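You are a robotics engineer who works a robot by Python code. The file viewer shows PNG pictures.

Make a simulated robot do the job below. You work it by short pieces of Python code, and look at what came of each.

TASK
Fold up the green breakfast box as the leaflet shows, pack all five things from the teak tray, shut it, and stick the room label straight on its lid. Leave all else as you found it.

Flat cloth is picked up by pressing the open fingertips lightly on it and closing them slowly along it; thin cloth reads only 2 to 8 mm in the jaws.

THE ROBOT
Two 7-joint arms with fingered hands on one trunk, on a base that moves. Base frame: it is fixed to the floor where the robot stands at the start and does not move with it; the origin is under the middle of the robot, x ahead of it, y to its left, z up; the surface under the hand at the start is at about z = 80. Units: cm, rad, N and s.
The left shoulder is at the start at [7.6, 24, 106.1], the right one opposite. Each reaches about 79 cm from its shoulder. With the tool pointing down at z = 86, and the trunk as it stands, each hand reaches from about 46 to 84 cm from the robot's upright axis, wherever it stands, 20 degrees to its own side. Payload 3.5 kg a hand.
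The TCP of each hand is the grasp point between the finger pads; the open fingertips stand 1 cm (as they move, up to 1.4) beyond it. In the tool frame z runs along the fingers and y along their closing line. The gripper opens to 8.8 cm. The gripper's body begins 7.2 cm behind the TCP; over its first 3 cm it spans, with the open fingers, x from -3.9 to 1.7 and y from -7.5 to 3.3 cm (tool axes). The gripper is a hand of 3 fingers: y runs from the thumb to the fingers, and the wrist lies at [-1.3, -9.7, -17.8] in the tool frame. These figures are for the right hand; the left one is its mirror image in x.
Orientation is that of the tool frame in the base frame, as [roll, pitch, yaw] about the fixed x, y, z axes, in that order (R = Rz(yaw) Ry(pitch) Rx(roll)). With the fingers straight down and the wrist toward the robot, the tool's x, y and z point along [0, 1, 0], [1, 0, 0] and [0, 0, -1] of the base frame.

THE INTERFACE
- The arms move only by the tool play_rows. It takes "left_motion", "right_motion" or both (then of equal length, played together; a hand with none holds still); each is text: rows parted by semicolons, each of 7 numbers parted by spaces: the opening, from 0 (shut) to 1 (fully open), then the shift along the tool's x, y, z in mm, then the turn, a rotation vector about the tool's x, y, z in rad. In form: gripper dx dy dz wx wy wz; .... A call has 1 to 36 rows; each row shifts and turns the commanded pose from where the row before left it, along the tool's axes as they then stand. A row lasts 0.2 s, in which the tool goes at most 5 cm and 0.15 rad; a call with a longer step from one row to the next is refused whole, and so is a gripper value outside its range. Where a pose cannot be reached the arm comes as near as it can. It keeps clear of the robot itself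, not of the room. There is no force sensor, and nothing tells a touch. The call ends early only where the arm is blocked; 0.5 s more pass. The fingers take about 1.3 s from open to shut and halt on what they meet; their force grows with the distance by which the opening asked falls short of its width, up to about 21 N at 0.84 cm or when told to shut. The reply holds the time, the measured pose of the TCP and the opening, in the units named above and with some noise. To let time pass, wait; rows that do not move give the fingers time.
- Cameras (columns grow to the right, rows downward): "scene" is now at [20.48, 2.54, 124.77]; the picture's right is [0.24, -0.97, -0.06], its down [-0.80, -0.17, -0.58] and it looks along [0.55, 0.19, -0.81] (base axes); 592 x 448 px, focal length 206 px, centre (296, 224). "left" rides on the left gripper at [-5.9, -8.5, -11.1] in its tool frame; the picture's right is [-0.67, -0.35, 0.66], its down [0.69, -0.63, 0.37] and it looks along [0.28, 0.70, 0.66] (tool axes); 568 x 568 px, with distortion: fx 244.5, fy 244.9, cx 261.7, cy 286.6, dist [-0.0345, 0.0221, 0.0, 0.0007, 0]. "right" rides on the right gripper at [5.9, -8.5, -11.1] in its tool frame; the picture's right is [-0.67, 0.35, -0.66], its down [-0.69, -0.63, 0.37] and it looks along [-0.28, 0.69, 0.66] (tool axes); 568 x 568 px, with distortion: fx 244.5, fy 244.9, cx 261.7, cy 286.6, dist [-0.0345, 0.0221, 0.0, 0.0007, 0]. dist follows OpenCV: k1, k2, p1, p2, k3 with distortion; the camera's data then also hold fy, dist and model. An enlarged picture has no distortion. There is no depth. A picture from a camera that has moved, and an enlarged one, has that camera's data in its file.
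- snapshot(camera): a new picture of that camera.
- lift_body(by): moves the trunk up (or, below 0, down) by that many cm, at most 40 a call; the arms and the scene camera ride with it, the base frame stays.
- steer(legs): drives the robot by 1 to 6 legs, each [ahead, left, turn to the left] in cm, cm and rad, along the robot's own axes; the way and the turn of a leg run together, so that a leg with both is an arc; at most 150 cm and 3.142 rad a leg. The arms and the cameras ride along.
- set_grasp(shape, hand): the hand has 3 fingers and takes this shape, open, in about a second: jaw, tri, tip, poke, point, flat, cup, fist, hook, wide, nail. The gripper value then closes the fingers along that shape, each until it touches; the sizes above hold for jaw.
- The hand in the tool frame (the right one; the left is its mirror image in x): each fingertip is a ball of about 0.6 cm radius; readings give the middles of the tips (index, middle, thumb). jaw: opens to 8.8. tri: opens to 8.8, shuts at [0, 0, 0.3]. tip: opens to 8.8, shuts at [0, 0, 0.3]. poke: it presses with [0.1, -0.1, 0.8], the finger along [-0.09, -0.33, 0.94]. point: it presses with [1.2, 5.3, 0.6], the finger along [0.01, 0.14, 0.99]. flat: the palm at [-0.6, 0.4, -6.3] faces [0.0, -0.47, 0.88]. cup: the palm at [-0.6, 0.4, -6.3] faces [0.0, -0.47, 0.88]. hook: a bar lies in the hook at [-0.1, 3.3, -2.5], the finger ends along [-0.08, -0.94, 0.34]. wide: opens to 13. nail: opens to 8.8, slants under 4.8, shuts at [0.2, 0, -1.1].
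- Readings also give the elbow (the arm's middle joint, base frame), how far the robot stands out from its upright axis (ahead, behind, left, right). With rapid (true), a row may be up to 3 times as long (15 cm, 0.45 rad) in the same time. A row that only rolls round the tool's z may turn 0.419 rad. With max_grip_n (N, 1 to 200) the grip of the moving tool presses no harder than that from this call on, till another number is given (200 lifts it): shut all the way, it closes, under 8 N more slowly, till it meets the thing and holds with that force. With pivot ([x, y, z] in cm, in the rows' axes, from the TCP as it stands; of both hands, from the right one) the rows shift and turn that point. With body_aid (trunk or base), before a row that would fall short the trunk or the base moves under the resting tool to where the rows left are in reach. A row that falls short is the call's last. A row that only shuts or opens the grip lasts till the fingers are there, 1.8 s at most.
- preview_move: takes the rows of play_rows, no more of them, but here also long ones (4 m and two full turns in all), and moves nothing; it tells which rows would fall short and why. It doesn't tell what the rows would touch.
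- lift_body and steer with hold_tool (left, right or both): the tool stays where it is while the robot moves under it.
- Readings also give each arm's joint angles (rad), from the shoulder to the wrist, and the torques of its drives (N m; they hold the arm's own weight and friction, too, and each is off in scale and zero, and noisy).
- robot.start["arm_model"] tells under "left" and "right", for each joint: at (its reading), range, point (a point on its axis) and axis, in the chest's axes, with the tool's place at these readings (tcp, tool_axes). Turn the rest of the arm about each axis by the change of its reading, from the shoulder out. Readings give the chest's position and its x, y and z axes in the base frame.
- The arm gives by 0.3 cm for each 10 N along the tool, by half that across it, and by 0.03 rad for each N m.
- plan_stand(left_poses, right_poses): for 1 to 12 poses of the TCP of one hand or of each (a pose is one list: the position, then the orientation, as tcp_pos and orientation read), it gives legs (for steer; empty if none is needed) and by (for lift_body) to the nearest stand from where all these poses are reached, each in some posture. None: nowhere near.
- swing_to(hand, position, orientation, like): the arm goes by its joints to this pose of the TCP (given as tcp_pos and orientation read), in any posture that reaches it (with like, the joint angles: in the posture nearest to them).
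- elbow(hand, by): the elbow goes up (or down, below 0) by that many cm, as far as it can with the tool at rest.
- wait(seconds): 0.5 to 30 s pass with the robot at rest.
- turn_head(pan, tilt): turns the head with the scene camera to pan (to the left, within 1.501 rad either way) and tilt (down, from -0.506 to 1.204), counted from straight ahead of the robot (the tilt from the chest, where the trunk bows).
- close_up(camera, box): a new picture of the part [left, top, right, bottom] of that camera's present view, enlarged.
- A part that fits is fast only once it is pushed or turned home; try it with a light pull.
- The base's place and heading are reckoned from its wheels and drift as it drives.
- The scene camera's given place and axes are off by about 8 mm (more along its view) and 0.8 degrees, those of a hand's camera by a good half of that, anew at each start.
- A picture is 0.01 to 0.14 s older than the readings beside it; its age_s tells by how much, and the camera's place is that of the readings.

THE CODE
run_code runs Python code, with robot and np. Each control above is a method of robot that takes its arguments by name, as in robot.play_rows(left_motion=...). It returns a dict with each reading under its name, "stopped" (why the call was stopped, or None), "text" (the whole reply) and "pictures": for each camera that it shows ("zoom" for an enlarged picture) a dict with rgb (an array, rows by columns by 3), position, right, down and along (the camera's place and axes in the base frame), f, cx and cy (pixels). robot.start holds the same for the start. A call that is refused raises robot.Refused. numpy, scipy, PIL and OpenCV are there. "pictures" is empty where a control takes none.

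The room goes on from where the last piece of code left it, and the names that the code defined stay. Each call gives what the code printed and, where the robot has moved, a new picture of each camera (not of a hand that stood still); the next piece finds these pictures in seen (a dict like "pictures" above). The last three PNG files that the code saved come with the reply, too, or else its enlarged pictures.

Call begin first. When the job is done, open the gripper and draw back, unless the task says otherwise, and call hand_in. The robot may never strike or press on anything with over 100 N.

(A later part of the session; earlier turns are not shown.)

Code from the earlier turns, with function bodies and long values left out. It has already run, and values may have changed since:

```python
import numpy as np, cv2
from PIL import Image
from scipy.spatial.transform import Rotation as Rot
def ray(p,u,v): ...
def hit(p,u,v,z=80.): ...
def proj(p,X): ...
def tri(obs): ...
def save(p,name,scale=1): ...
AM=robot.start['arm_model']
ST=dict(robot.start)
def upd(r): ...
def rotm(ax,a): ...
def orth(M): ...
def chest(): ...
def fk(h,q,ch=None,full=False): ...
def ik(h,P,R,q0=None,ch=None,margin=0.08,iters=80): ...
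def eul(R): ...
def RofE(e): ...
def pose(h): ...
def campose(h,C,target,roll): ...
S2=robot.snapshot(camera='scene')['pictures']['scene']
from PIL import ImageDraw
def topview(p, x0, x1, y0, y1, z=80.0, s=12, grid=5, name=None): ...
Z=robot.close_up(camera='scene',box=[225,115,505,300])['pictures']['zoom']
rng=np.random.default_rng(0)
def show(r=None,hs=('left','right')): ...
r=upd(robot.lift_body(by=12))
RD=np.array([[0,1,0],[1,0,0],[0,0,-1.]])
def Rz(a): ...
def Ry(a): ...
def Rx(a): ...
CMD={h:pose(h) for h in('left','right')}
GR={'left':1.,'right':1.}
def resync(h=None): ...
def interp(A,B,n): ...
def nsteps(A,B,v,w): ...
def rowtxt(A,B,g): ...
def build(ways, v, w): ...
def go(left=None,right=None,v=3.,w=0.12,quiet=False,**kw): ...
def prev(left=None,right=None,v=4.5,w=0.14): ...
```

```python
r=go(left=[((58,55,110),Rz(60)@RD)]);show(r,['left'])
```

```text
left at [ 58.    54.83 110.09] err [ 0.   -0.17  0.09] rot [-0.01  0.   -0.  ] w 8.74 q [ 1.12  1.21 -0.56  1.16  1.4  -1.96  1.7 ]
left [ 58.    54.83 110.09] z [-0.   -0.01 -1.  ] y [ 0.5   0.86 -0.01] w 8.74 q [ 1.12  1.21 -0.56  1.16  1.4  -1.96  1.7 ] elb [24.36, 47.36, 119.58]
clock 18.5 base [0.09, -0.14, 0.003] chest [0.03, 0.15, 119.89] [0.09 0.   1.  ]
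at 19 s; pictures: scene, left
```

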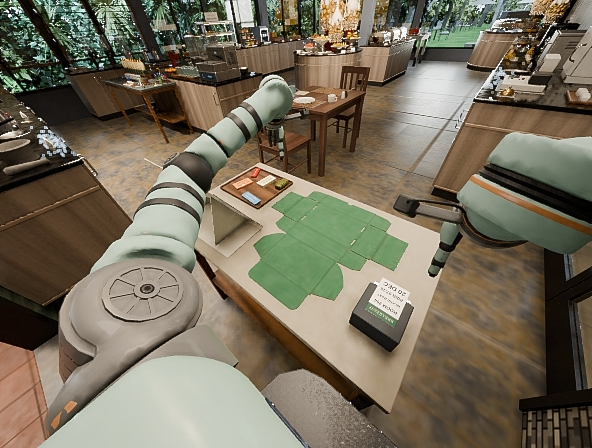

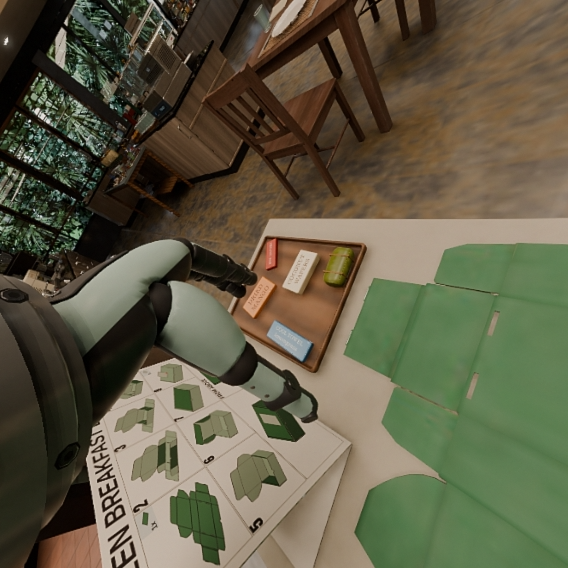

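```python
L1=seen['left']
for P,yaw in [((55,62,110),110),((55,60,110),100),((54,62,112),120),((52,66,112),130)]:
    print(P,yaw,prev(left=[(P,Rz(yaw)@RD)]))
```

```text
(55, 62, 110) 110 every row is in reach
left fingertips at the last pose, as now bent (base frame): [[53.6, 66.7, 110.1], [52.2, 66.3, 110.0], [56.5, 57.2, 110.3]]
(55, 60, 110) 100 every row is in reach
left fingertips at the last pose, as now bent (base frame): [[54.5, 64.8, 110.1], [53.1, 64.7, 110.0], [55.7, 55.0, 110.3]]
(54, 62, 112) 120 left hand would fall short: row 8 (row 8: the arm is stretched; short by 0.8 cm and 0.122 rad; no clear posture reaches the last pose from here; it does with the base 10.0 cm ahead and 0.0 to the left; it does with the tool turned by [0.506, -0.14, 0.0] rad about the base axes; with body_aid the robot looks for a place from which the rows are in reach)
left fingertips at the last pose, as now bent (base frame): [[51.8, 66.4, 112.1], [50.5, 65.8, 112.0], [56.3, 57.6, 112.3]]
(52, 66, 112) 130 left hand would fall short: row 8, 9 (row 8: the arm is stretched; short by 1.2 cm and 0.122 rad; no clear posture reaches the last pose from here; it does with the base 10.0 cm ahead and 0.0 to the left; it does with the tool turned by [0.332, -0.401, 0.0] rad about the base axes; with body_aid the robot looks for a place from which the rows are in reach)
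left fingertips at the last pose, as now bent (base frame): [[49.0, 70.0, 112.1], [47.9, 69.2, 112.0], [55.0, 62.1, 112.2]]
at 19 s; pictures: scene
```

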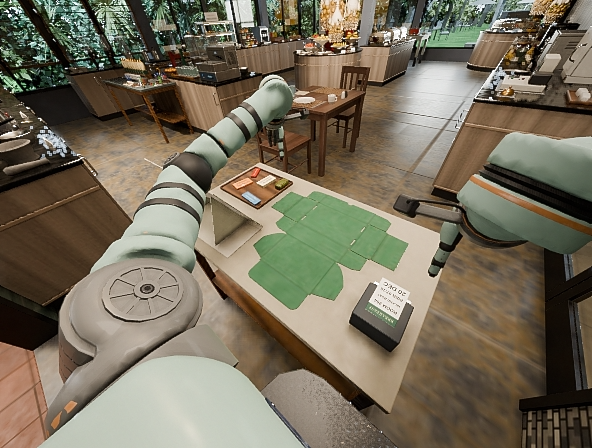

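```python
r=go(left=[((52,68,108),Rz(75)@RD)]);show(r,['left'])
```

```text
left at [ 51.94  67.91 108.29] err [-0.06 -0.09  0.29] rot [-0.  0. -0.] w 8.74 q [ 1.03  1.31 -0.52  0.91  1.31 -1.8   1.58]
left [ 51.94  67.91 108.29] z [-0. -0. -1.] y [ 0.26  0.97 -0.  ] w 8.74 q [ 1.03  1.31 -0.52  0.91  1.31 -1.8   1.58] elb [21.27, 49.29, 119.98]
clock 20.2 base [0.09, -0.14, 0.003] chest [0.02, 0.16, 119.89] [0.09 0.   1.  ]
at 20 s; pictures: scene, left
```

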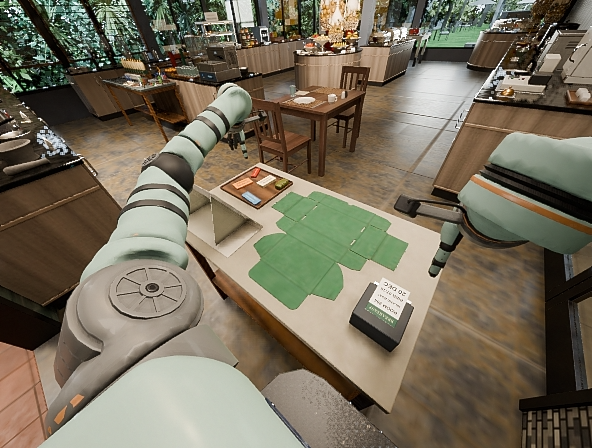

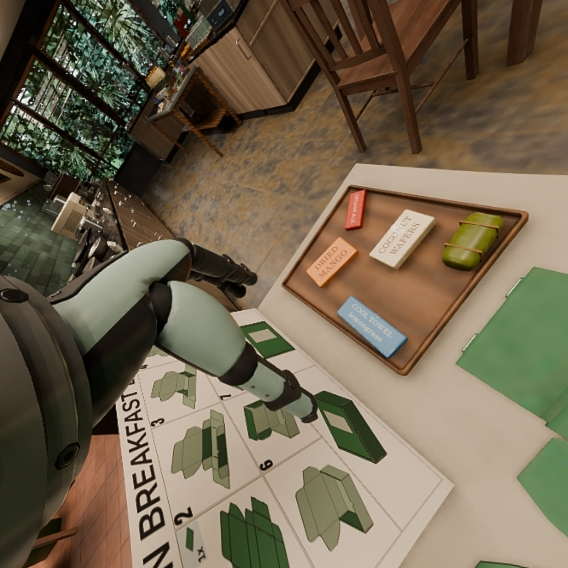

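```python
L2=seen['left']
pts=[tri([(L1,352,443),(L2,455,486)]),tri([(L1,209,460),(L2,266,465)]),tri([(L1,140,504),(L2,183,514)]),tri([(L1,120,447),(L2,158,421)])]
for p in pts: print(p)
def zoom(cam,box):
    return robot.close_up(camera=cam,box=[int(b) for b in box])['pictures']['zoom']
def planeview(p,O,ex,ey,W,H,s):
    a=(np.arange(int(W*s))+.5)/s;b=(np.arange(int(H*s))+.5)/s
    A,B=np.meshgrid(a,b)
    P=(O+A[...,None]*ex+B[...,None]*ey).reshape(-1,3)
    uv=proj(p,P).astype(np.float32);uv[((P-p['position'])@p['along'])<1]=-100
    uv=uv.reshape(A.shape+(2,))
    return cv2.remap(np.asarray(p['rgb']).astype(np.uint8),uv[...,0],uv[...,1],cv2.INTER_CUBIC)
X=np.array([p[0] for p in pts]);c=X.mean(0);n=np.linalg.svd(X-c)[2][2];n*=np.sign(n[2]);print(n)
ex=np.cross([0,0,1],n);ex/=np.linalg.norm(ex);ey=np.cross(ex,n);ey*=-np.sign(ey[2]);print(ex,ey)
LO=X[0]-ey*32-ex*1
Z=zoom('left',[100,290,460,568])
save(planeview(Z,LO,ex,ey,44,33,28),'a.png')
save(planeview(L1,LO,ex,ey,44,33,28),'b.png')
```

```text
(array([46.77, 57.86, 80.39]), [0.21069494203186087, 0.21069494203186984])
(array([37.75, 68.9 , 95.37]), [0.1418685901892471, 0.14186859018923167])
(array([ 33.88,  68.63, 103.18]), [0.11381470222294447, 0.11381470222295223])
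(array([ 33.68,  78.1 , 103.36]), [0.08736861021444983, 0.08736861021445405])
[0.87 0.02 0.49]
[-0.02  1.    0.  ] [ 0.49  0.01 -0.87]
at 20 s; pictures: a.png, b.png
```

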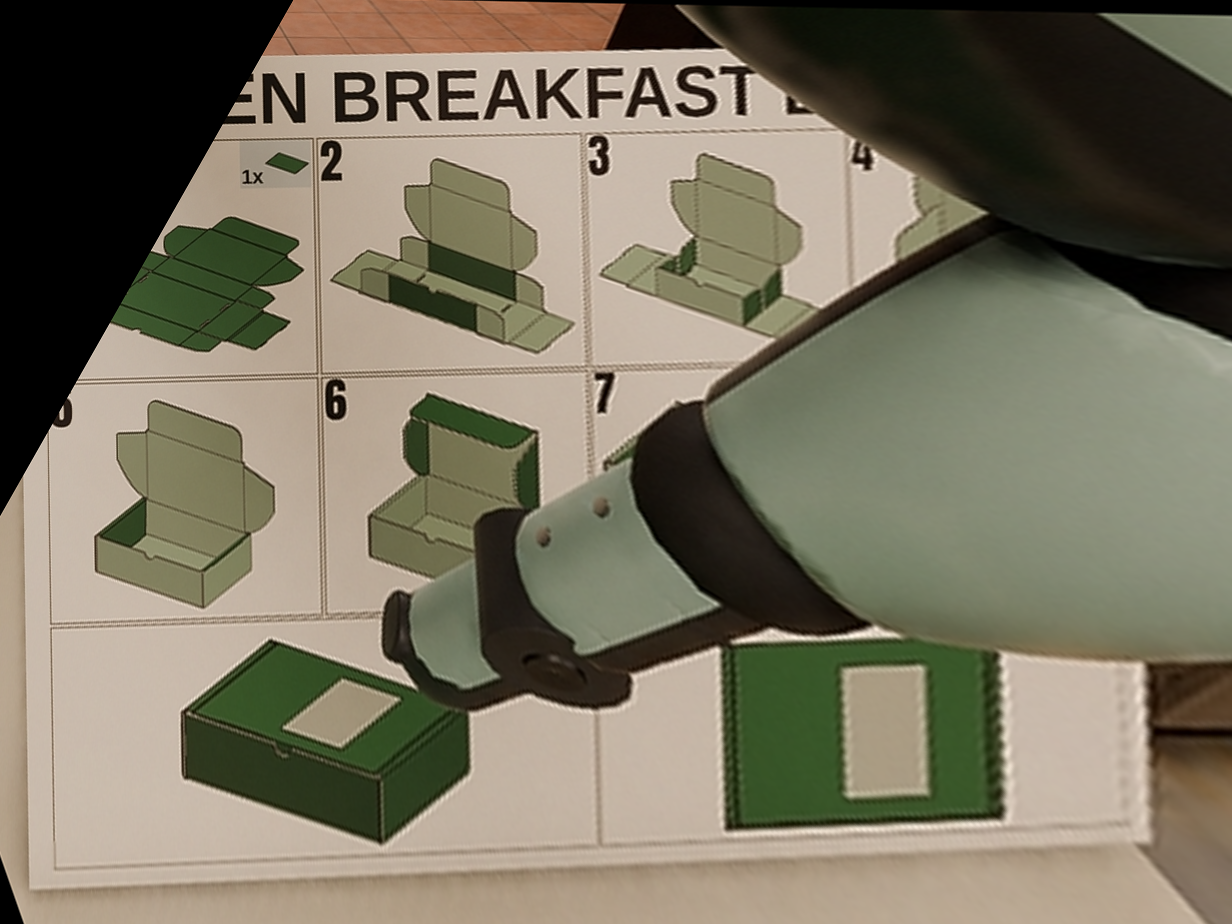

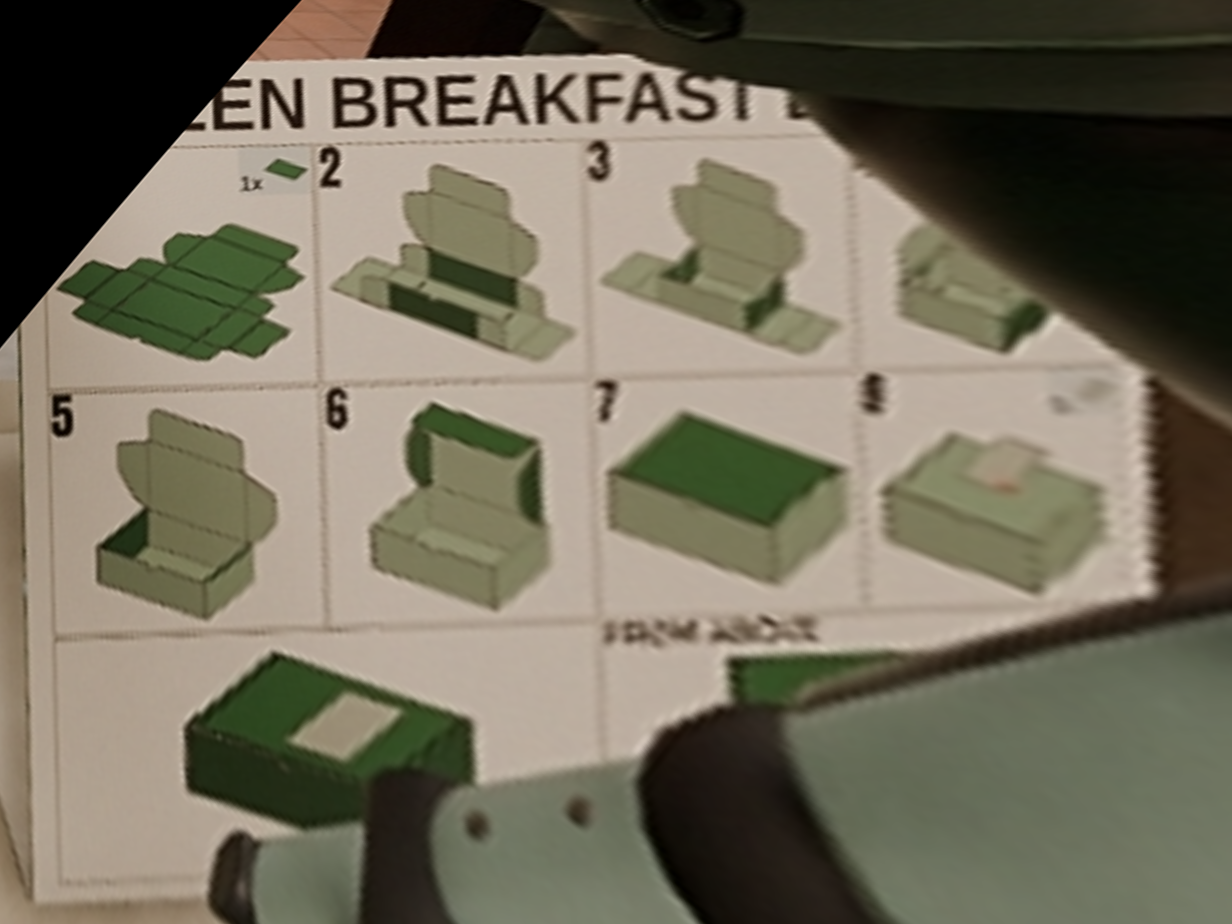

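```python
for uv in [(363,151),(418,152),(471,78),(520,62),(258,128),(221,157)]: print('L2',uv,hit(L2,*uv,0))
for uv in [(297,198),(338,196),(362,140),(386,131)]: print('L1',uv,hit(L1,*uv,0))
for uv in [(460,578),(492,572),(388,850),(622,510),(497,545),(700,665)]: print('S2',uv,hit(S2,uv[0]/2,uv[1]/2,0))
print(hit(L2,357,163,80),hit(L1,270,218,80))
r=go(left=[((50,45,118),Rz(30)@RD),((38,26,118),RD)],right=[((41,-8,118),RD),((38,-24,118),RD)]);show(r)
print(ST['stands out'])
upd(robot.turn_head(pan=1.5,tilt=0.75))
```

```text
L2 (363, 151) [152.19 182.93   0.  ]
L2 (418, 152) [152.44 145.81   0.  ]
L2 (471, 78) [196.34 145.61  -0.  ]
L2 (520, 62) [198.98 128.47   0.  ]
L2 (258, 128) [179.5 353.2   0. ]
L2 (221, 157) [137.95 407.68   0.  ]
L1 (297, 198) [153.66 183.94   0.  ]
L1 (338, 196) [152.51 146.09   0.  ]
L1 (362, 140) [197.94 145.95   0.  ]
L1 (386, 131) [200.48 130.29   0.  ]
S2 (460, 578) [-74.66 169.47   0.  ]
S2 (492, 572) [-57.94 168.02   0.  ]
S2 (388, 850) [-72.02  66.69   0.  ]
S2 (622, 510) [ 10.9  191.53   0.  ]
S2 (497, 545) [-58.22 188.49   0.  ]
S2 (700, 665) [23.68 97.47  0.  ]
[84.26 98.92 80.  ] [84.92 99.23 80.  ]
left at [ 38.15  25.73 118.37] err [ 0.15 -0.27  0.37] rot [-0.  0.  0.] w 8.74 q [ 1.13  1.55 -0.38  2.36  2.16 -1.98  1.76]
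right at [ 37.9  -24.56 118.08] err [-0.1  -0.56  0.08] rot [ 0. -0.  0.] w 8.74 q [ 2.26  1.73 -1.7   2.42 -2.04  1.5  -2.4 ]
left [ 38.15  25.73 118.37] z [-0. -0. -1.] y [ 1.  0. -0.] w 8.74 q [ 1.13  1.55 -0.38  2.36  2.16 -1.98  1.76] elb [16.37, 51.42, 126.14]
right [ 37.9  -24.56 118.08] z [ 0.  0. -1.] y [1. 0. 0.] w 8.74 q [ 2.26  1.73 -1.7   2.42 -2.04  1.5  -2.4 ] elb [12.14, -49.59, 135.09]
clock 24.6 base [0.09, -0.14, 0.003] chest [-0.18, -0.05, 119.92] [ 0.09 -0.    1.  ]
[44.5, 23.0, 57.8, 56.9]
at 26 s; pictures: scene, right, left
```

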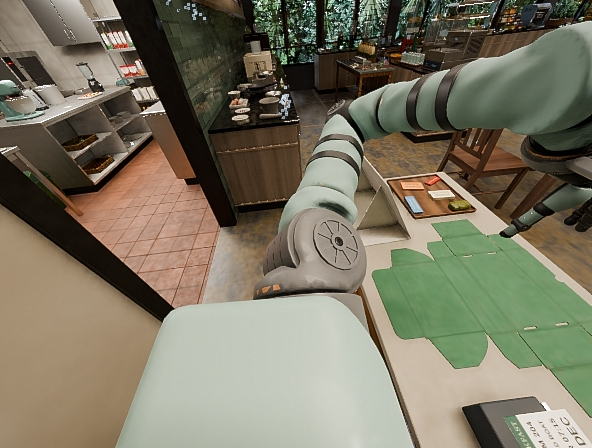

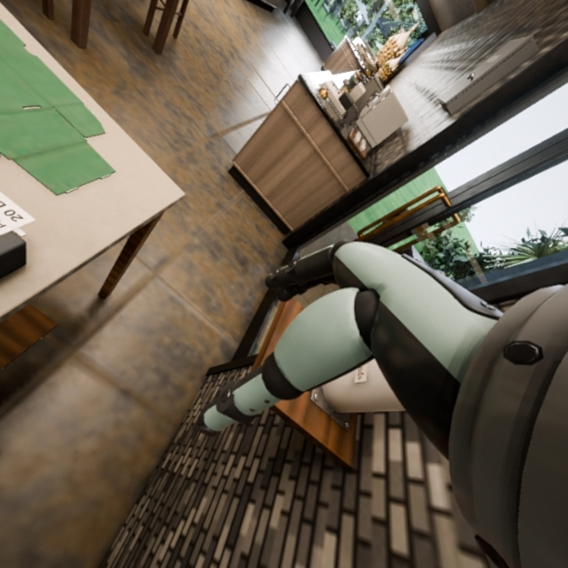

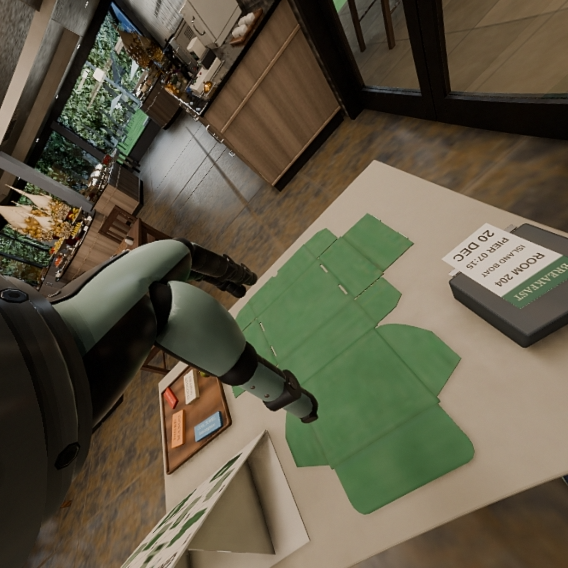

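```python
r=upd(robot.steer(legs=[[-8,15,0]]));print(r['stopped'])
r=upd(robot.lift_body(by=10));print(r['stopped'])
r=upd(robot.steer(legs=[[0,60,0]]));show(r);print(ST['stands out'])
```

```text
None
None
left [ 30.1  103.06 128.48] z [ 0.  0. -1.] y [ 1. -0.  0.] w 8.74 q [ 1.33  1.61 -0.75  2.31  2.04 -1.75  1.63] elb [5.48, 128.56, 139.52]
right [ 29.92  52.92 128.07] z [ 0.01  0.   -1.  ] y [1.   0.   0.01] w 8.74 q [ 1.62  1.63 -1.09  2.35 -2.14  1.64 -2.48] elb [5.42, 27.43, 142.01]
clock 33.5 base [-8.17, 77.9, -0.002] chest [-10.45, 77.34, 130.27] [ 0.02 -0.    1.  ]
[44.5, 25.6, 57.2, 57.2]
at 34 s; pictures: scene, right, left
```

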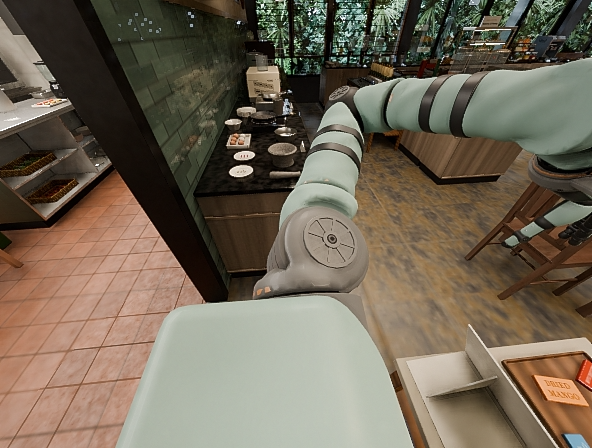

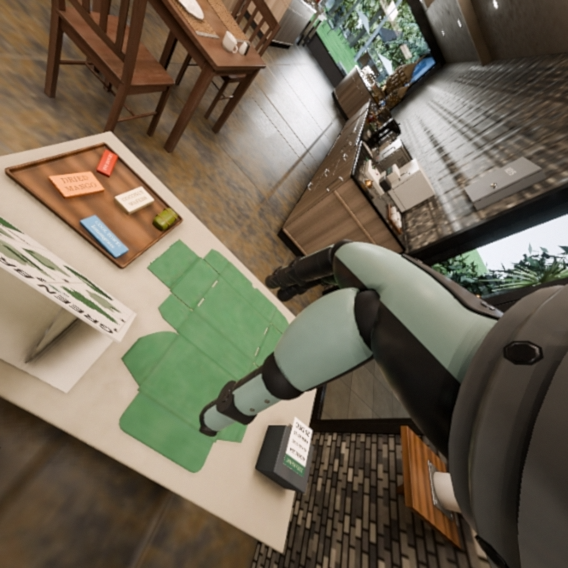

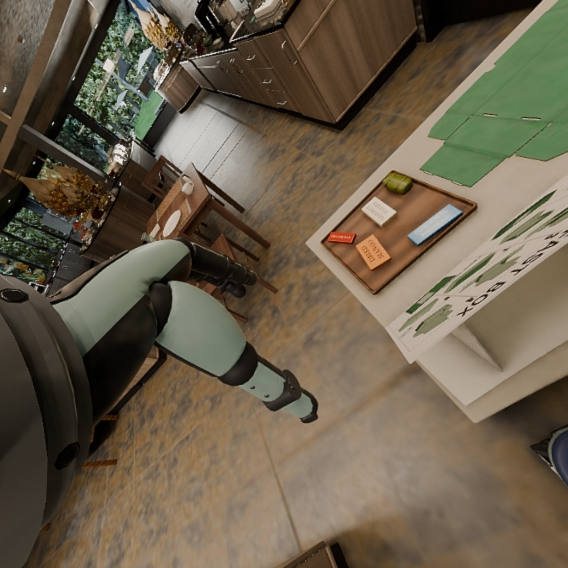

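```python
Lc=seen['left'];Sc=seen['scene']
print(hit(Lc,475,422,80),hit(Lc,306,243,80),hit(Lc,338,541,0),hit(Lc,325,541,88),hit(Lc,530,447,15),hit(Sc,195,193,90),hit(Sc,500,297,0),hit(Sc,466,257,0))
r=upd(robot.steer(legs=[[0,60,0]]));show(r,[])
upd(robot.turn_head(pan=0.0,tilt=1.0))
```

```text
[ 23.29 100.53  80.  ] [ 83.99 100.85  80.  ] [ 13.62 185.77   0.  ] [ 19.32 132.45  88.  ] [14.58 97.32 15.  ] [-55.46 180.93  90.  ] [150.85 152.86   0.  ] [150.76 191.34   0.  ]
clock 37.1 base [-7.33, 139.04, -0.006] chest [-9.81, 139.01, 130.14] [ 0.02 -0.    1.  ]
at 39 s; pictures: scene, right, left
```

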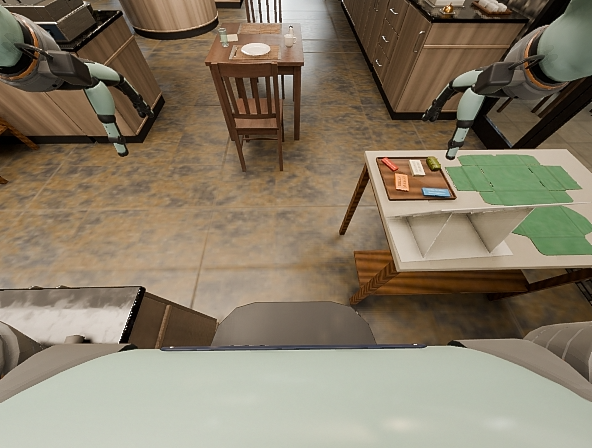

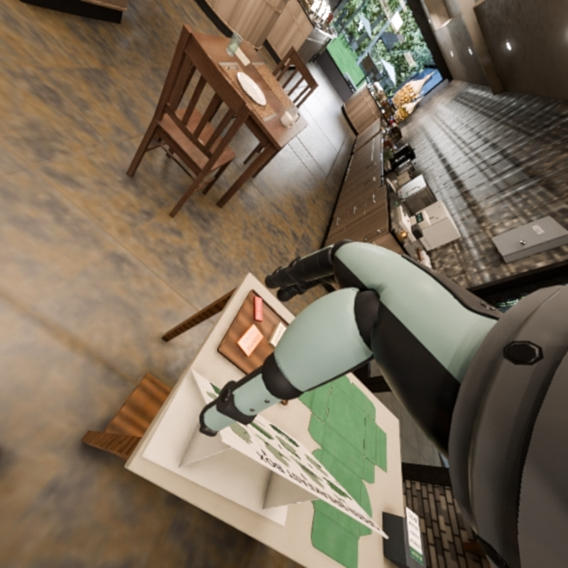

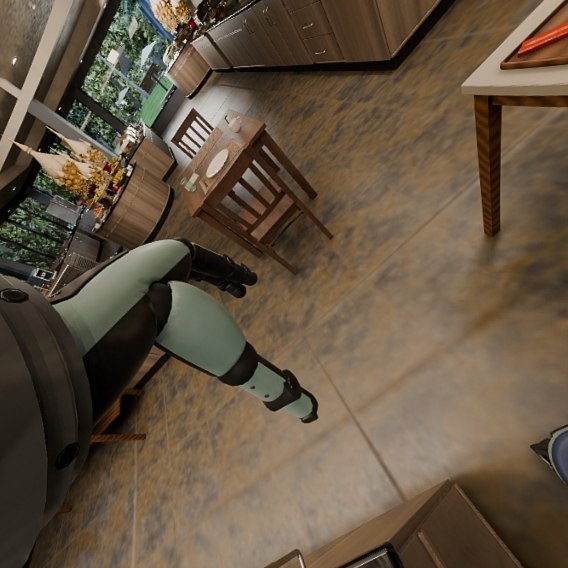

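```python
Sc=seen['scene']
for z in (15,25,35): print(z,hit(Sc,250,302,z),hit(Sc,217,325,z),hit(Sc,372,325,z))
print(hit(Sc,399,270,80),hit(Sc,365,151,80),hit(Sc,244,171,0),hit(Sc,281,171,0))
r=upd(robot.steer(legs=[[95,0,0]]));show(r,[])
```

```text
15 [ 26.2  167.33  15.  ] [ 13.47 185.25  15.  ] [12.89 94.39 15.  ]
25 [ 24.25 165.22  25.  ] [ 12.47 181.8   25.  ] [11.93 97.72 25.  ]
35 [ 22.3 163.1  35. ] [ 11.47 178.35  35.  ] [ 10.97 101.05  35.  ]
[ 23.72 103.3   80.  ] [ 85.56 103.77  80.  ] [155.25 190.53   0.  ] [155.01 153.18   0.  ]
clock 44.4 base [88.46, 138.58, -0.008] chest [86.13, 138.36, 130.12] [ 0.02 -0.    1.  ]
at 44 s; pictures: scene, right, left
```

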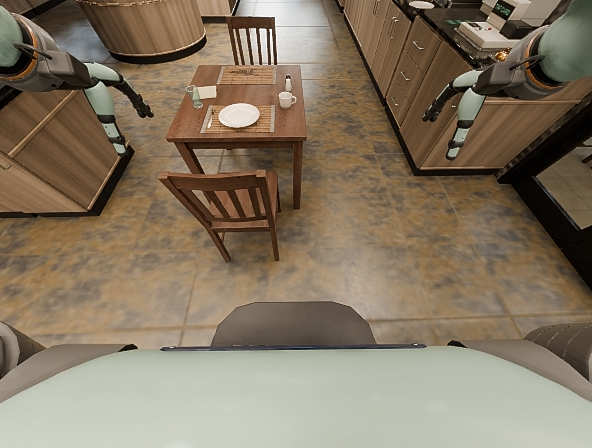

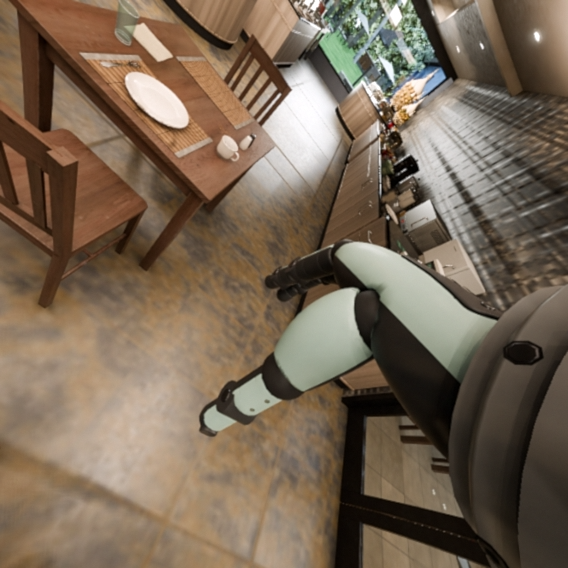

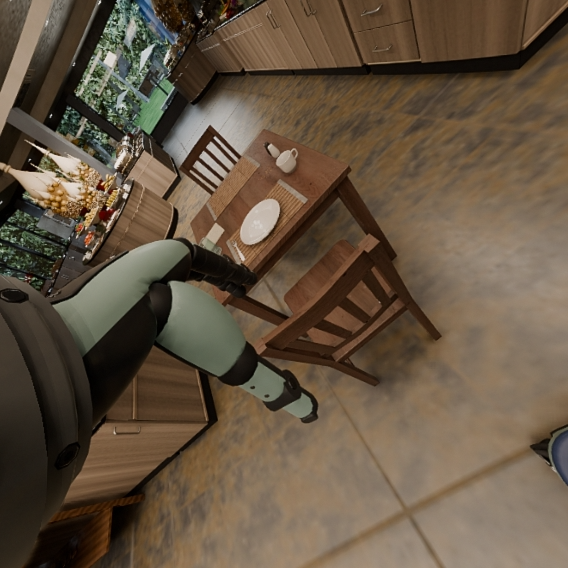

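```python
Sc=seen['scene'];print(hit(Sc,229,262,0),hit(Sc,276,260,0),hit(Sc,265,177,93),hit(Sc,414,175,0))
r=upd(robot.steer(legs=[[26,-3,0],[9,-22,0],[14,-70,0]]));show(r,[])
if not r['stopped']:
    r=upd(robot.steer(legs=[[0,0,-1.566],[0,0,-1.566]]));show(r,[])
    upd(robot.turn_head(pan=0.0,tilt=0.8))
```

```text
[154.51 189.01   0.  ] [155.88 153.24   0.  ] [151.3  149.45  93.  ] [244.83  19.7    0.  ]
clock 51.8 base [138.08, 41.9, -0.004] chest [135.87, 41.94, 130.26] [ 0.02 -0.    1.  ]
clock 59.7 base [137.84, 41.85, -3.12] chest [140.46, 42.04, 130.12] [-0.02 -0.    1.  ]
at 61 s; pictures: scene, right, left
```

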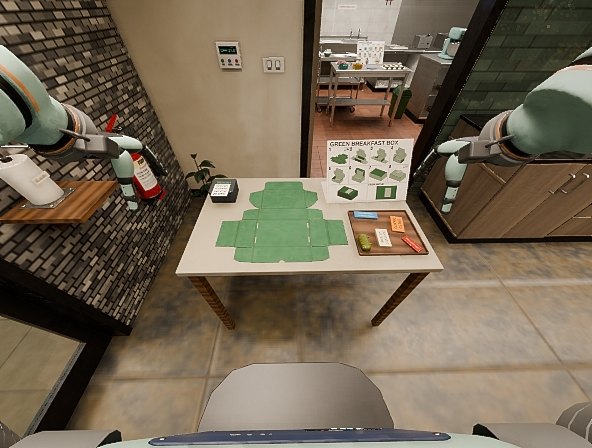

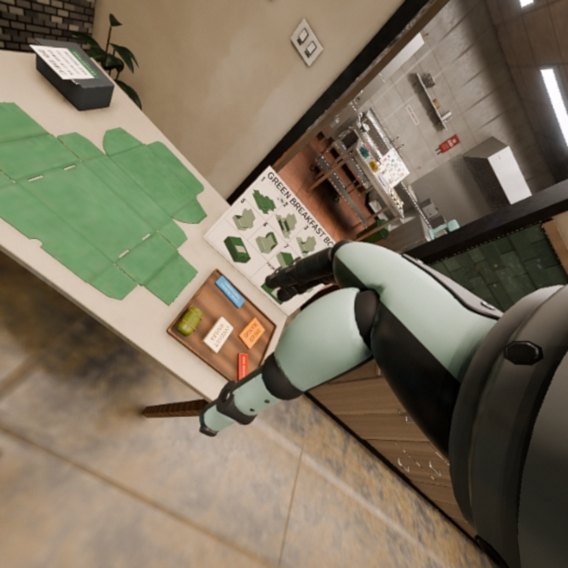

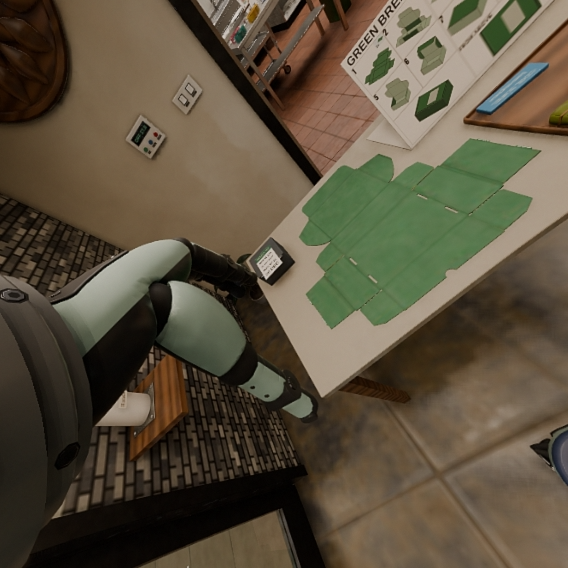

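```python
WO=np.array([138.,40.,0]);WR=Rz(180)
def toW(P): return WR.T@(np.array(P,float)-WO)
def toB(P): return WR@np.array(P,float)+WO
def picW(p):
    q=dict(p);q['position']=toW(p['position'])
    for k in('right','down','along'): q[k]=WR.T@np.array(p[k])
    return q
def pose(h): return toW(ST[h+'_tcp_pos']),WR.T@RofE(ST[h+'_orientation'])
def chest(): return toW(ST['chest position']),WR.T@orth(np.array(ST['chest axes'],float).T)
def base():
    x,y,a=ST['robot x, y, heading'];P=toW([x,y,0]);return np.array([P[0],P[1],(a)%(2*np.pi)-np.pi])
def zoom(cam,box): return picW(robot.close_up(camera=cam,box=[int(b) for b in box])['pictures']['zoom'])
def snap(cam): return picW(robot.snapshot(camera=cam)['pictures'][cam])
def show(r=None,hs=('left','right')):
    if r is not None and r.get('stopped'): print('STOPPED:',r['stopped'])
    for h in hs:
        P,R=pose(h)
        print(h,P,'z',R[:,2],'y',R[:,1],'w',ST[h+'_gripper_width'],'q',np.array(ST[h+'_joint angles']),'elb',toW(ST[h+'_elbow']))
    print('clock',ST['clock'],'base',np.round(base(),3).tolist(),'chest',chest()[0],chest()[1][:,2])
def swing(h,P,R,like=None):
    kw={} if like is None else dict(like=[float(x) for x in like])
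    r=upd(robot.swing_to(hand=h,position=toB(P).tolist(),orientation=eul(WR@R),**kw))
    if r['stopped']: print('STOPPED',r['stopped']);resync(h)
    else: CMD[h]=(np.array(P,float),R)
    return r
resync();show()
Z=zoom('scene',[318,132,424,212]);save(Z,'a.png',2)
Z=zoom('scene',[195,168,365,275]);topview(Z,48,118,-32,48,name='b.png')
```

```text
left [ 37.44  24.54 128.4 ] z [ 0. -0. -1.] y [1.   0.02 0.  ] w 8.74 q [ 1.33  1.6  -0.75  2.31  2.04 -1.75  1.63] elb [ 12.18  49.38 139.76]
right [ 38.3  -25.6  128.11] z [ 0.  0. -1.] y [1.   0.02 0.  ] w 8.74 q [ 1.62  1.63 -1.09  2.35 -2.14  1.64 -2.48] elb [ 13.88 -51.9  142.18]
clock 60.8 base [0.16, -1.85, 0.022] chest [ -2.46  -2.02 130.12] [0.02 0.   1.  ]
at 61 s; pictures: a.png, b.png
```

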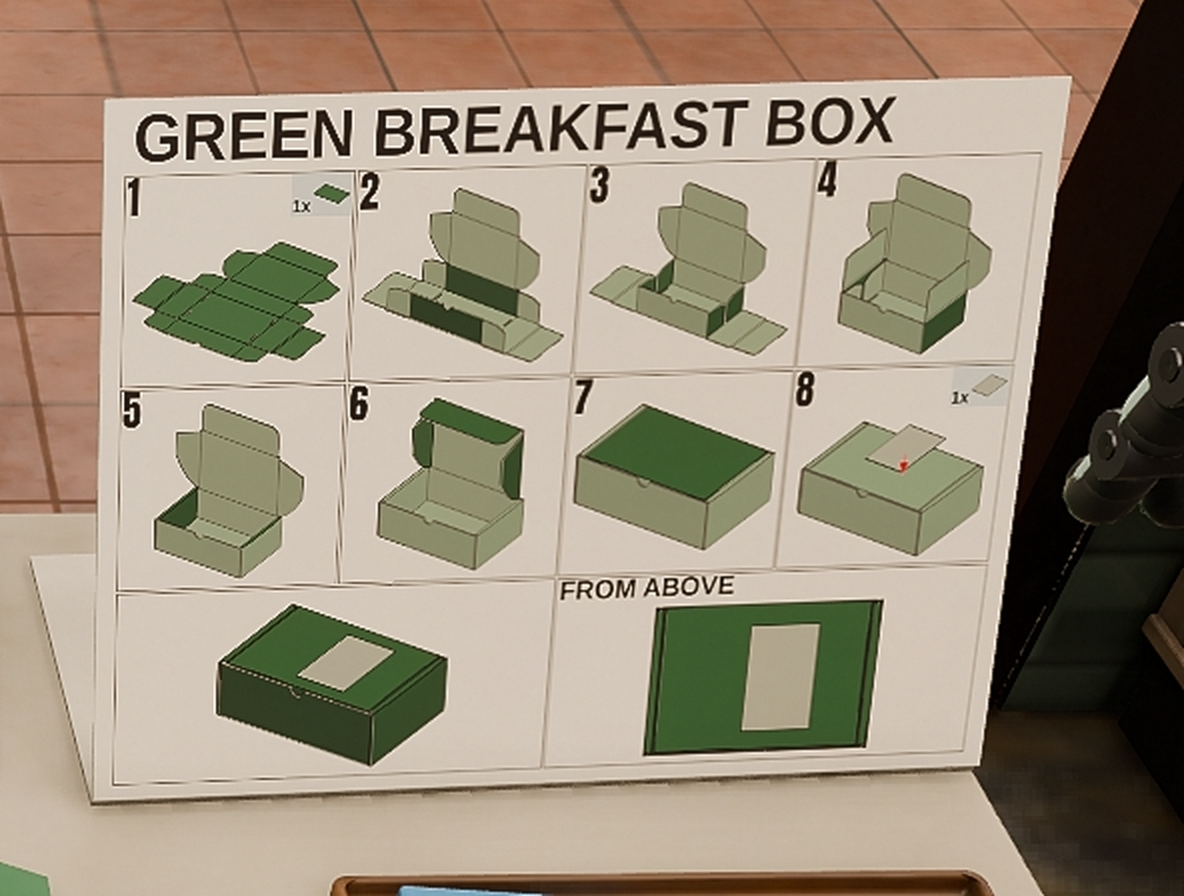

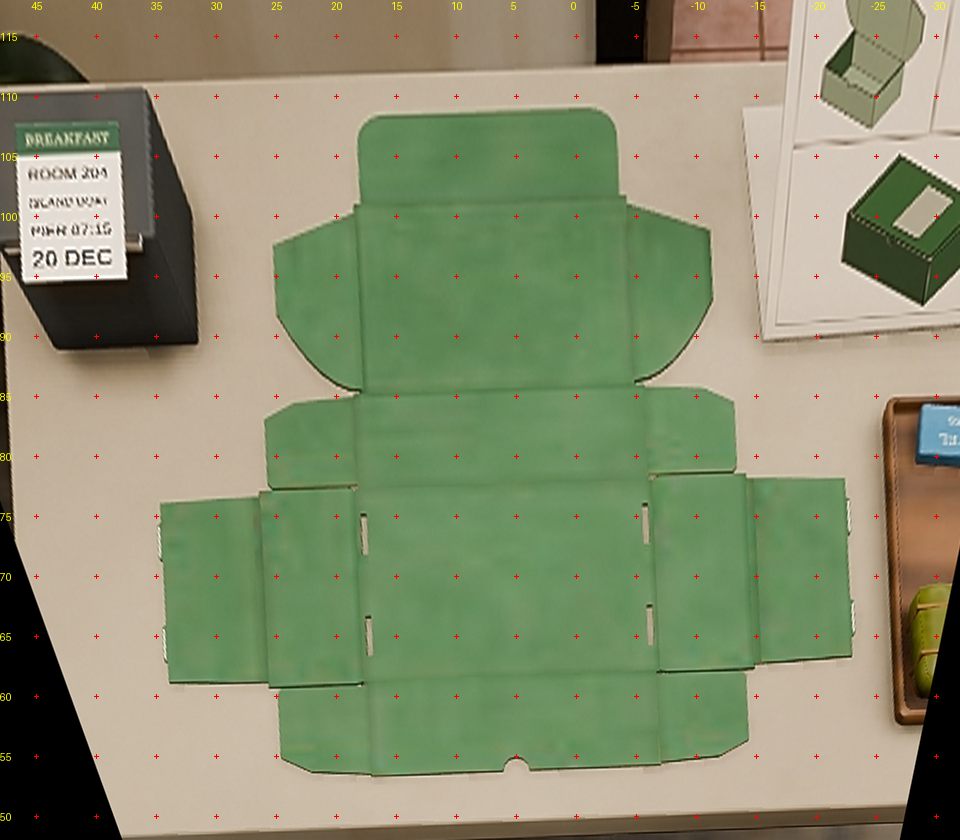

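```python
LEAF=Z
r=upd(robot.steer(legs=[[9,5.3,0.011]]))
r=upd(robot.lift_body(by=-12));resync();show(r)
upd(robot.turn_head(pan=0.0,tilt=0.75))
r=go(left=[((55,30,104),Rz(-20)@RD)],right=[((56,-20,104),Rz(20)@RD)]);show(r)
```

```text
left [ 46.05  30.52 116.69] z [ 0. -0. -1.] y [1.   0.03 0.  ] w 8.74 q [ 1.41  1.71 -0.72  2.39  2.1  -1.73  1.65] elb [ 20.98  55.16 128.13]
right [ 47.41 -19.8  116.2 ] z [ 0.  0. -1.] y [1.   0.03 0.  ] w 8.76 q [ 1.49  1.68 -0.79  2.42 -2.14  1.75 -2.5 ] elb [ 25.4  -46.75 128.66]
clock 64.7 base [8.56, 3.81, 0.031] chest [  9.06   3.52 118.31] [0.1  0.   0.99]
left at [ 54.88  29.8  103.66] err [-0.12 -0.2  -0.34] rot [ 0. -0.  0.] w 8.74 q [ 1.03  1.46 -0.78  2.16  1.62 -1.27  1.01]
right at [ 56.08 -19.88 103.73] err [ 0.08  0.12 -0.27] rot [-0.  0. -0.] w 8.76 q [ 1.16  1.51 -0.95  2.19 -2.24  1.23 -2.71]
left [ 54.88  29.8  103.66] z [ 0.  0. -1.] y [ 0.94 -0.34  0.  ] w 8.74 q [ 1.03  1.46 -0.78  2.16  1.62 -1.27  1.01] elb [ 25.89  55.15 119.89]
right [ 56.08 -19.88 103.73] z [-0. -0. -1.] y [ 0.94  0.34 -0.  ] w 8.76 q [ 1.16  1.51 -0.95  2.19 -2.24  1.23 -2.71] elb [ 29.23 -46.62 122.37]
clock 68.0 base [8.55, 3.81, 0.031] chest [  9.09   3.6  118.23] [0.11 0.   0.99]
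at 68 s; pictures: scene, right, left
```

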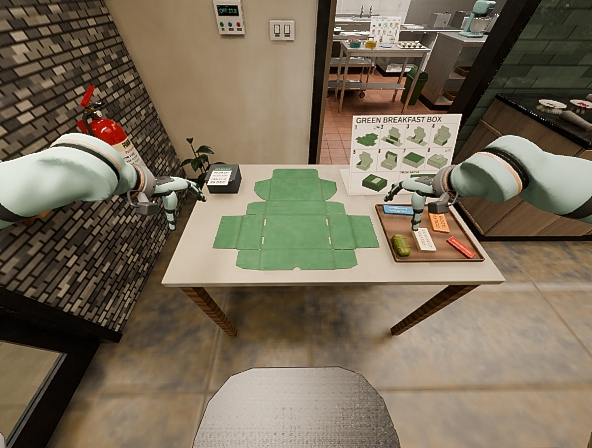

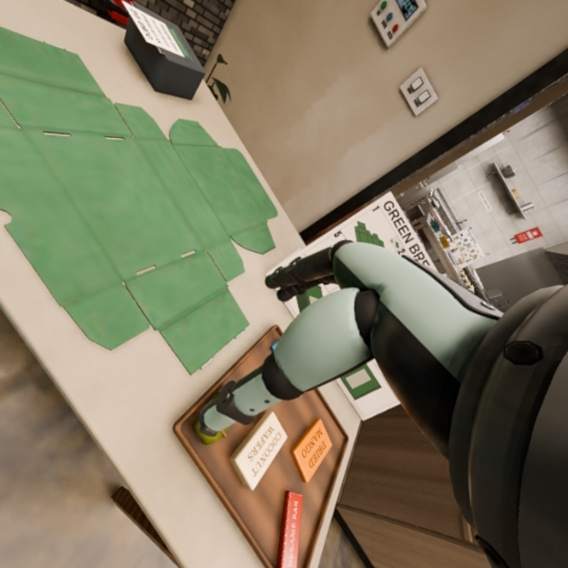

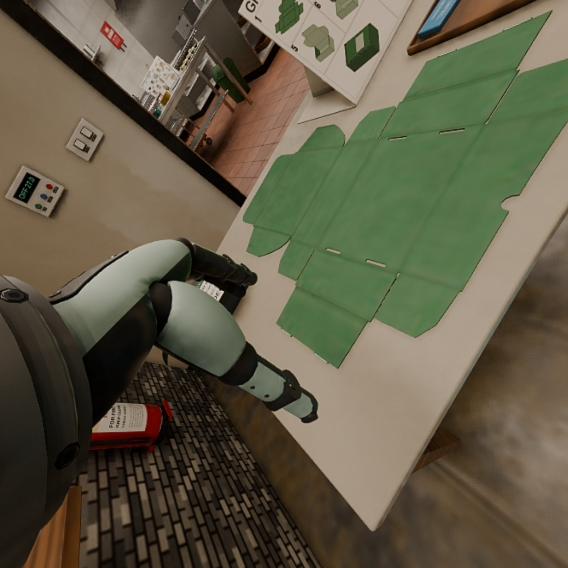

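```python
Lp=snap('left');Rp=snap('right');Sp=snap('scene')
A=zoom('left',[270,235,420,385]);B=zoom('right',[110,235,260,385]);C=zoom('left',[400,150,560,310])
save(A,'a.png',1.5);save(B,'b.png',1.5);save(C,'c.png',1.5)
```

```text
at 68 s; pictures: a.png, b.png, c.png
```

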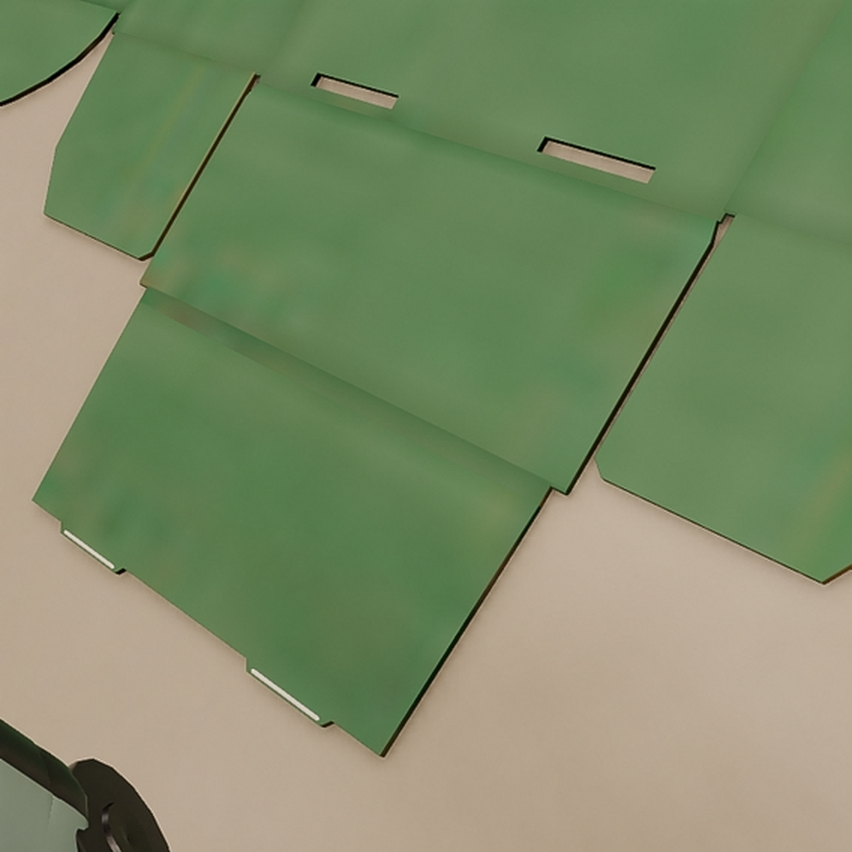

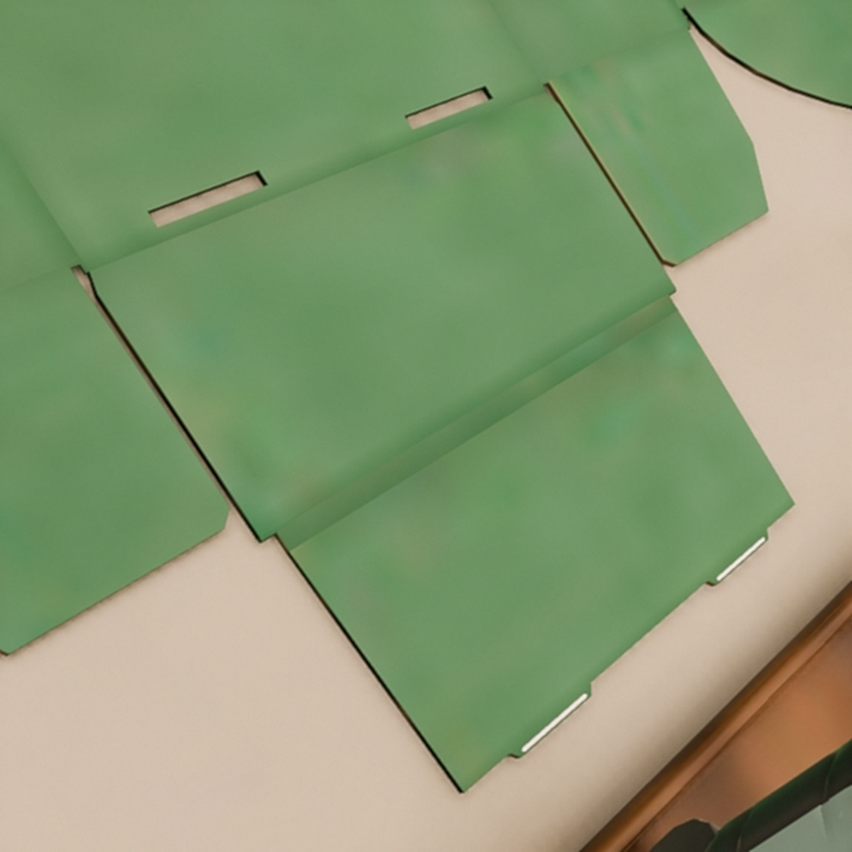

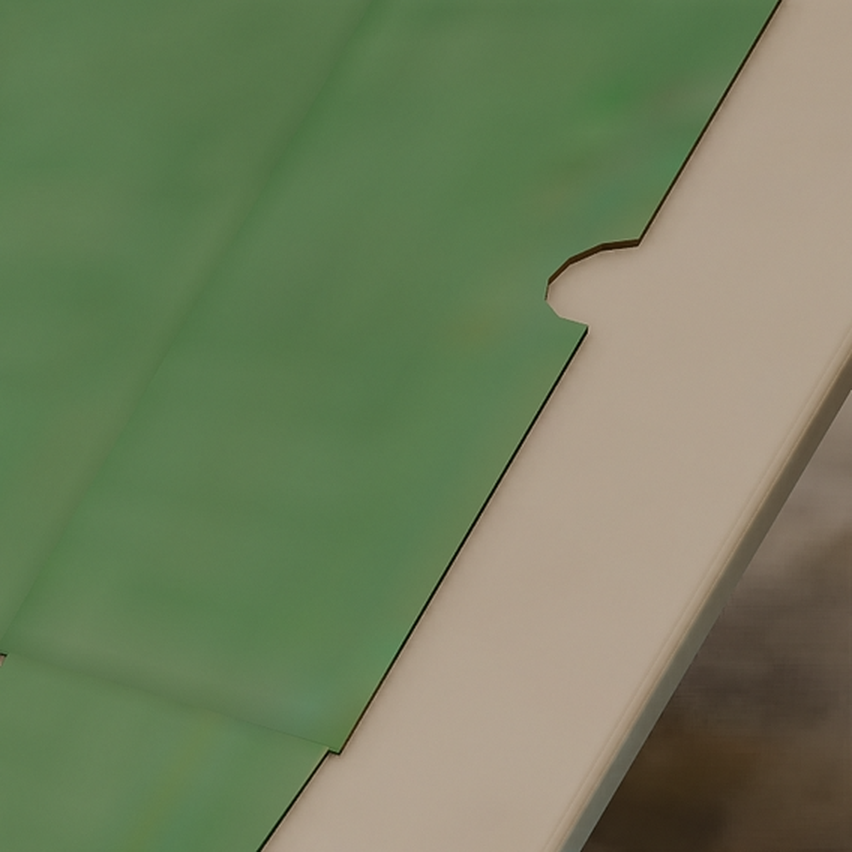

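```python
CAL=[]
def grab(cams=('left','right','scene')):
    for c in cams:
        p=snap(c);p['cam']=c;CAL.append(p)
grab()
seqs=[(((62,26,100),Rz(-50)@RD),((62,-14,100),Rz(50)@RD),(0.3,0.7)),
      (((66,24,102),Rz(-80)@Ry(-10)@RD),((66,-12,102),Rz(80)@Ry(-10)@RD),(-0.3,0.7)),
      (((60,20,97),Rz(0)@Ry(-25)@RD),((60,-10,97),Rz(0)@Ry(-25)@RD),(0,0.5)),
      (((68,26,101),Rz(15)@Rx(-15)@Ry(-15)@RD),((68,-20,101),Rz(-15)@Rx(15)@Ry(-15)@RD),(0,0.95)),
      (((70,20,98),Rz(-35)@Ry(-35)@RD),((68,-16,98),Rz(35)@Ry(-35)@RD),(0.5,0.55)),
      (((58,22,96),Rz(-30)@Rx(20)@RD),((58,-14,96),Rz(30)@Rx(-20)@RD),(-0.5,0.55)),
      (((55,30,100),Rz(-20)@RD),((55,-20,100),Rz(20)@RD),(0,0.7))]
for l,rr,hd in seqs:
    r=go(left=[l],right=[rr],v=4)
    upd(robot.turn_head(pan=hd[0],tilt=hd[1]))
    grab()
print(len(CAL))
```

```text
left at [ 60.35  26.92 100.58] err [-1.65  0.92  0.58] rot [-0.  -0.   0.1] w 8.74 q [ 1.03  1.2  -0.8   1.81  1.81 -1.21  0.31]
right at [ 60.04 -16.12 101.07] err [-1.96 -2.12  1.07] rot [ 0.   -0.   -0.18] w 8.76 q [ 1.64  1.39 -1.63  1.96 -1.82  0.74 -3.  ]
left at [ 61.31  26.8  100.81] err [-4.69  2.8  -1.19] rot [0.13 0.07 0.52] w 8.74 q [ 1.05  1.18 -0.76  1.74  1.93 -1.24  0.14]
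right at [ 60.26 -16.08 101.19] err [-5.74 -4.08 -0.81] rot [-0.15  0.09 -0.69] w 8.76 q [ 1.85  1.38 -1.86  1.95 -1.7   0.64 -3.01]
left at [57.78 20.66 95.55] err [-2.22  0.66 -1.45] rot [0.13 0.06 0.52] w 8.74 q [ 0.83  0.52 -0.85  2.06  1.03 -2.8   2.46]
right at [ 56.1  -11.31  96.09] err [-3.9  -1.31 -0.91] rot [-0.15  0.08 -0.7 ] w 8.76 q [ 2.07  0.52 -2.17  2.02 -2.64  2.   -1.23]
left at [ 62.27  29.43 100.15] err [-5.73  3.43 -0.85] rot [0.13 0.06 0.52] w 8.74 q [ 0.82  0.63 -0.5   1.99  1.1  -2.62  2.42]
right at [ 56.4  -23.46 101.77] err [-11.6   -3.46   0.77] rot [-0.14  0.09 -0.69] w 8.76 q [ 2.15  1.08 -2.22  2.23 -2.66  1.86 -1.11]
left at [64.33 27.58 98.19] err [-5.67  7.58  0.19] rot [-0.01  0.21  0.94] w 8.74 q [ 0.87  0.92 -0.78  2.04  0.75 -1.84  1.95]
right at [ 57.38 -22.17 100.08] err [-10.62  -6.17   2.08] rot [ 0.01  0.24 -1.17] w 8.76 q [ 2.31  0.89 -2.56  2.31 -2.87  1.54 -0.9 ]
left at [55.27 19.17 98.7 ] err [-2.73 -2.83  2.7 ] rot [-0.01  0.21  0.94] w 8.74 q [ 1.41  0.76 -1.15  1.85  2.1  -2.57  2.56]
right at [ 55.26 -11.93  99.8 ] err [-2.74  2.07  3.8 ] rot [ 0.02  0.24 -1.17] w 8.76 q [ 2.22  0.74 -2.19  1.82 -1.81  1.51 -1.77]
left at [ 47.84  21.8  103.62] err [-7.16 -8.2   3.62] rot [-0.01  0.21  0.94] w 8.74 q [ 1.53  1.13 -1.15  2.31  2.14 -2.24  2.83]
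right at [ 49.17 -12.24 104.93] err [-5.83  7.76  4.93] rot [ 0.02  0.24 -1.17] w 8.76 q [ 2.38  1.03 -2.11  2.21 -1.87  1.49 -1.31]
24
at 91 s; pictures: scene, right, left
```

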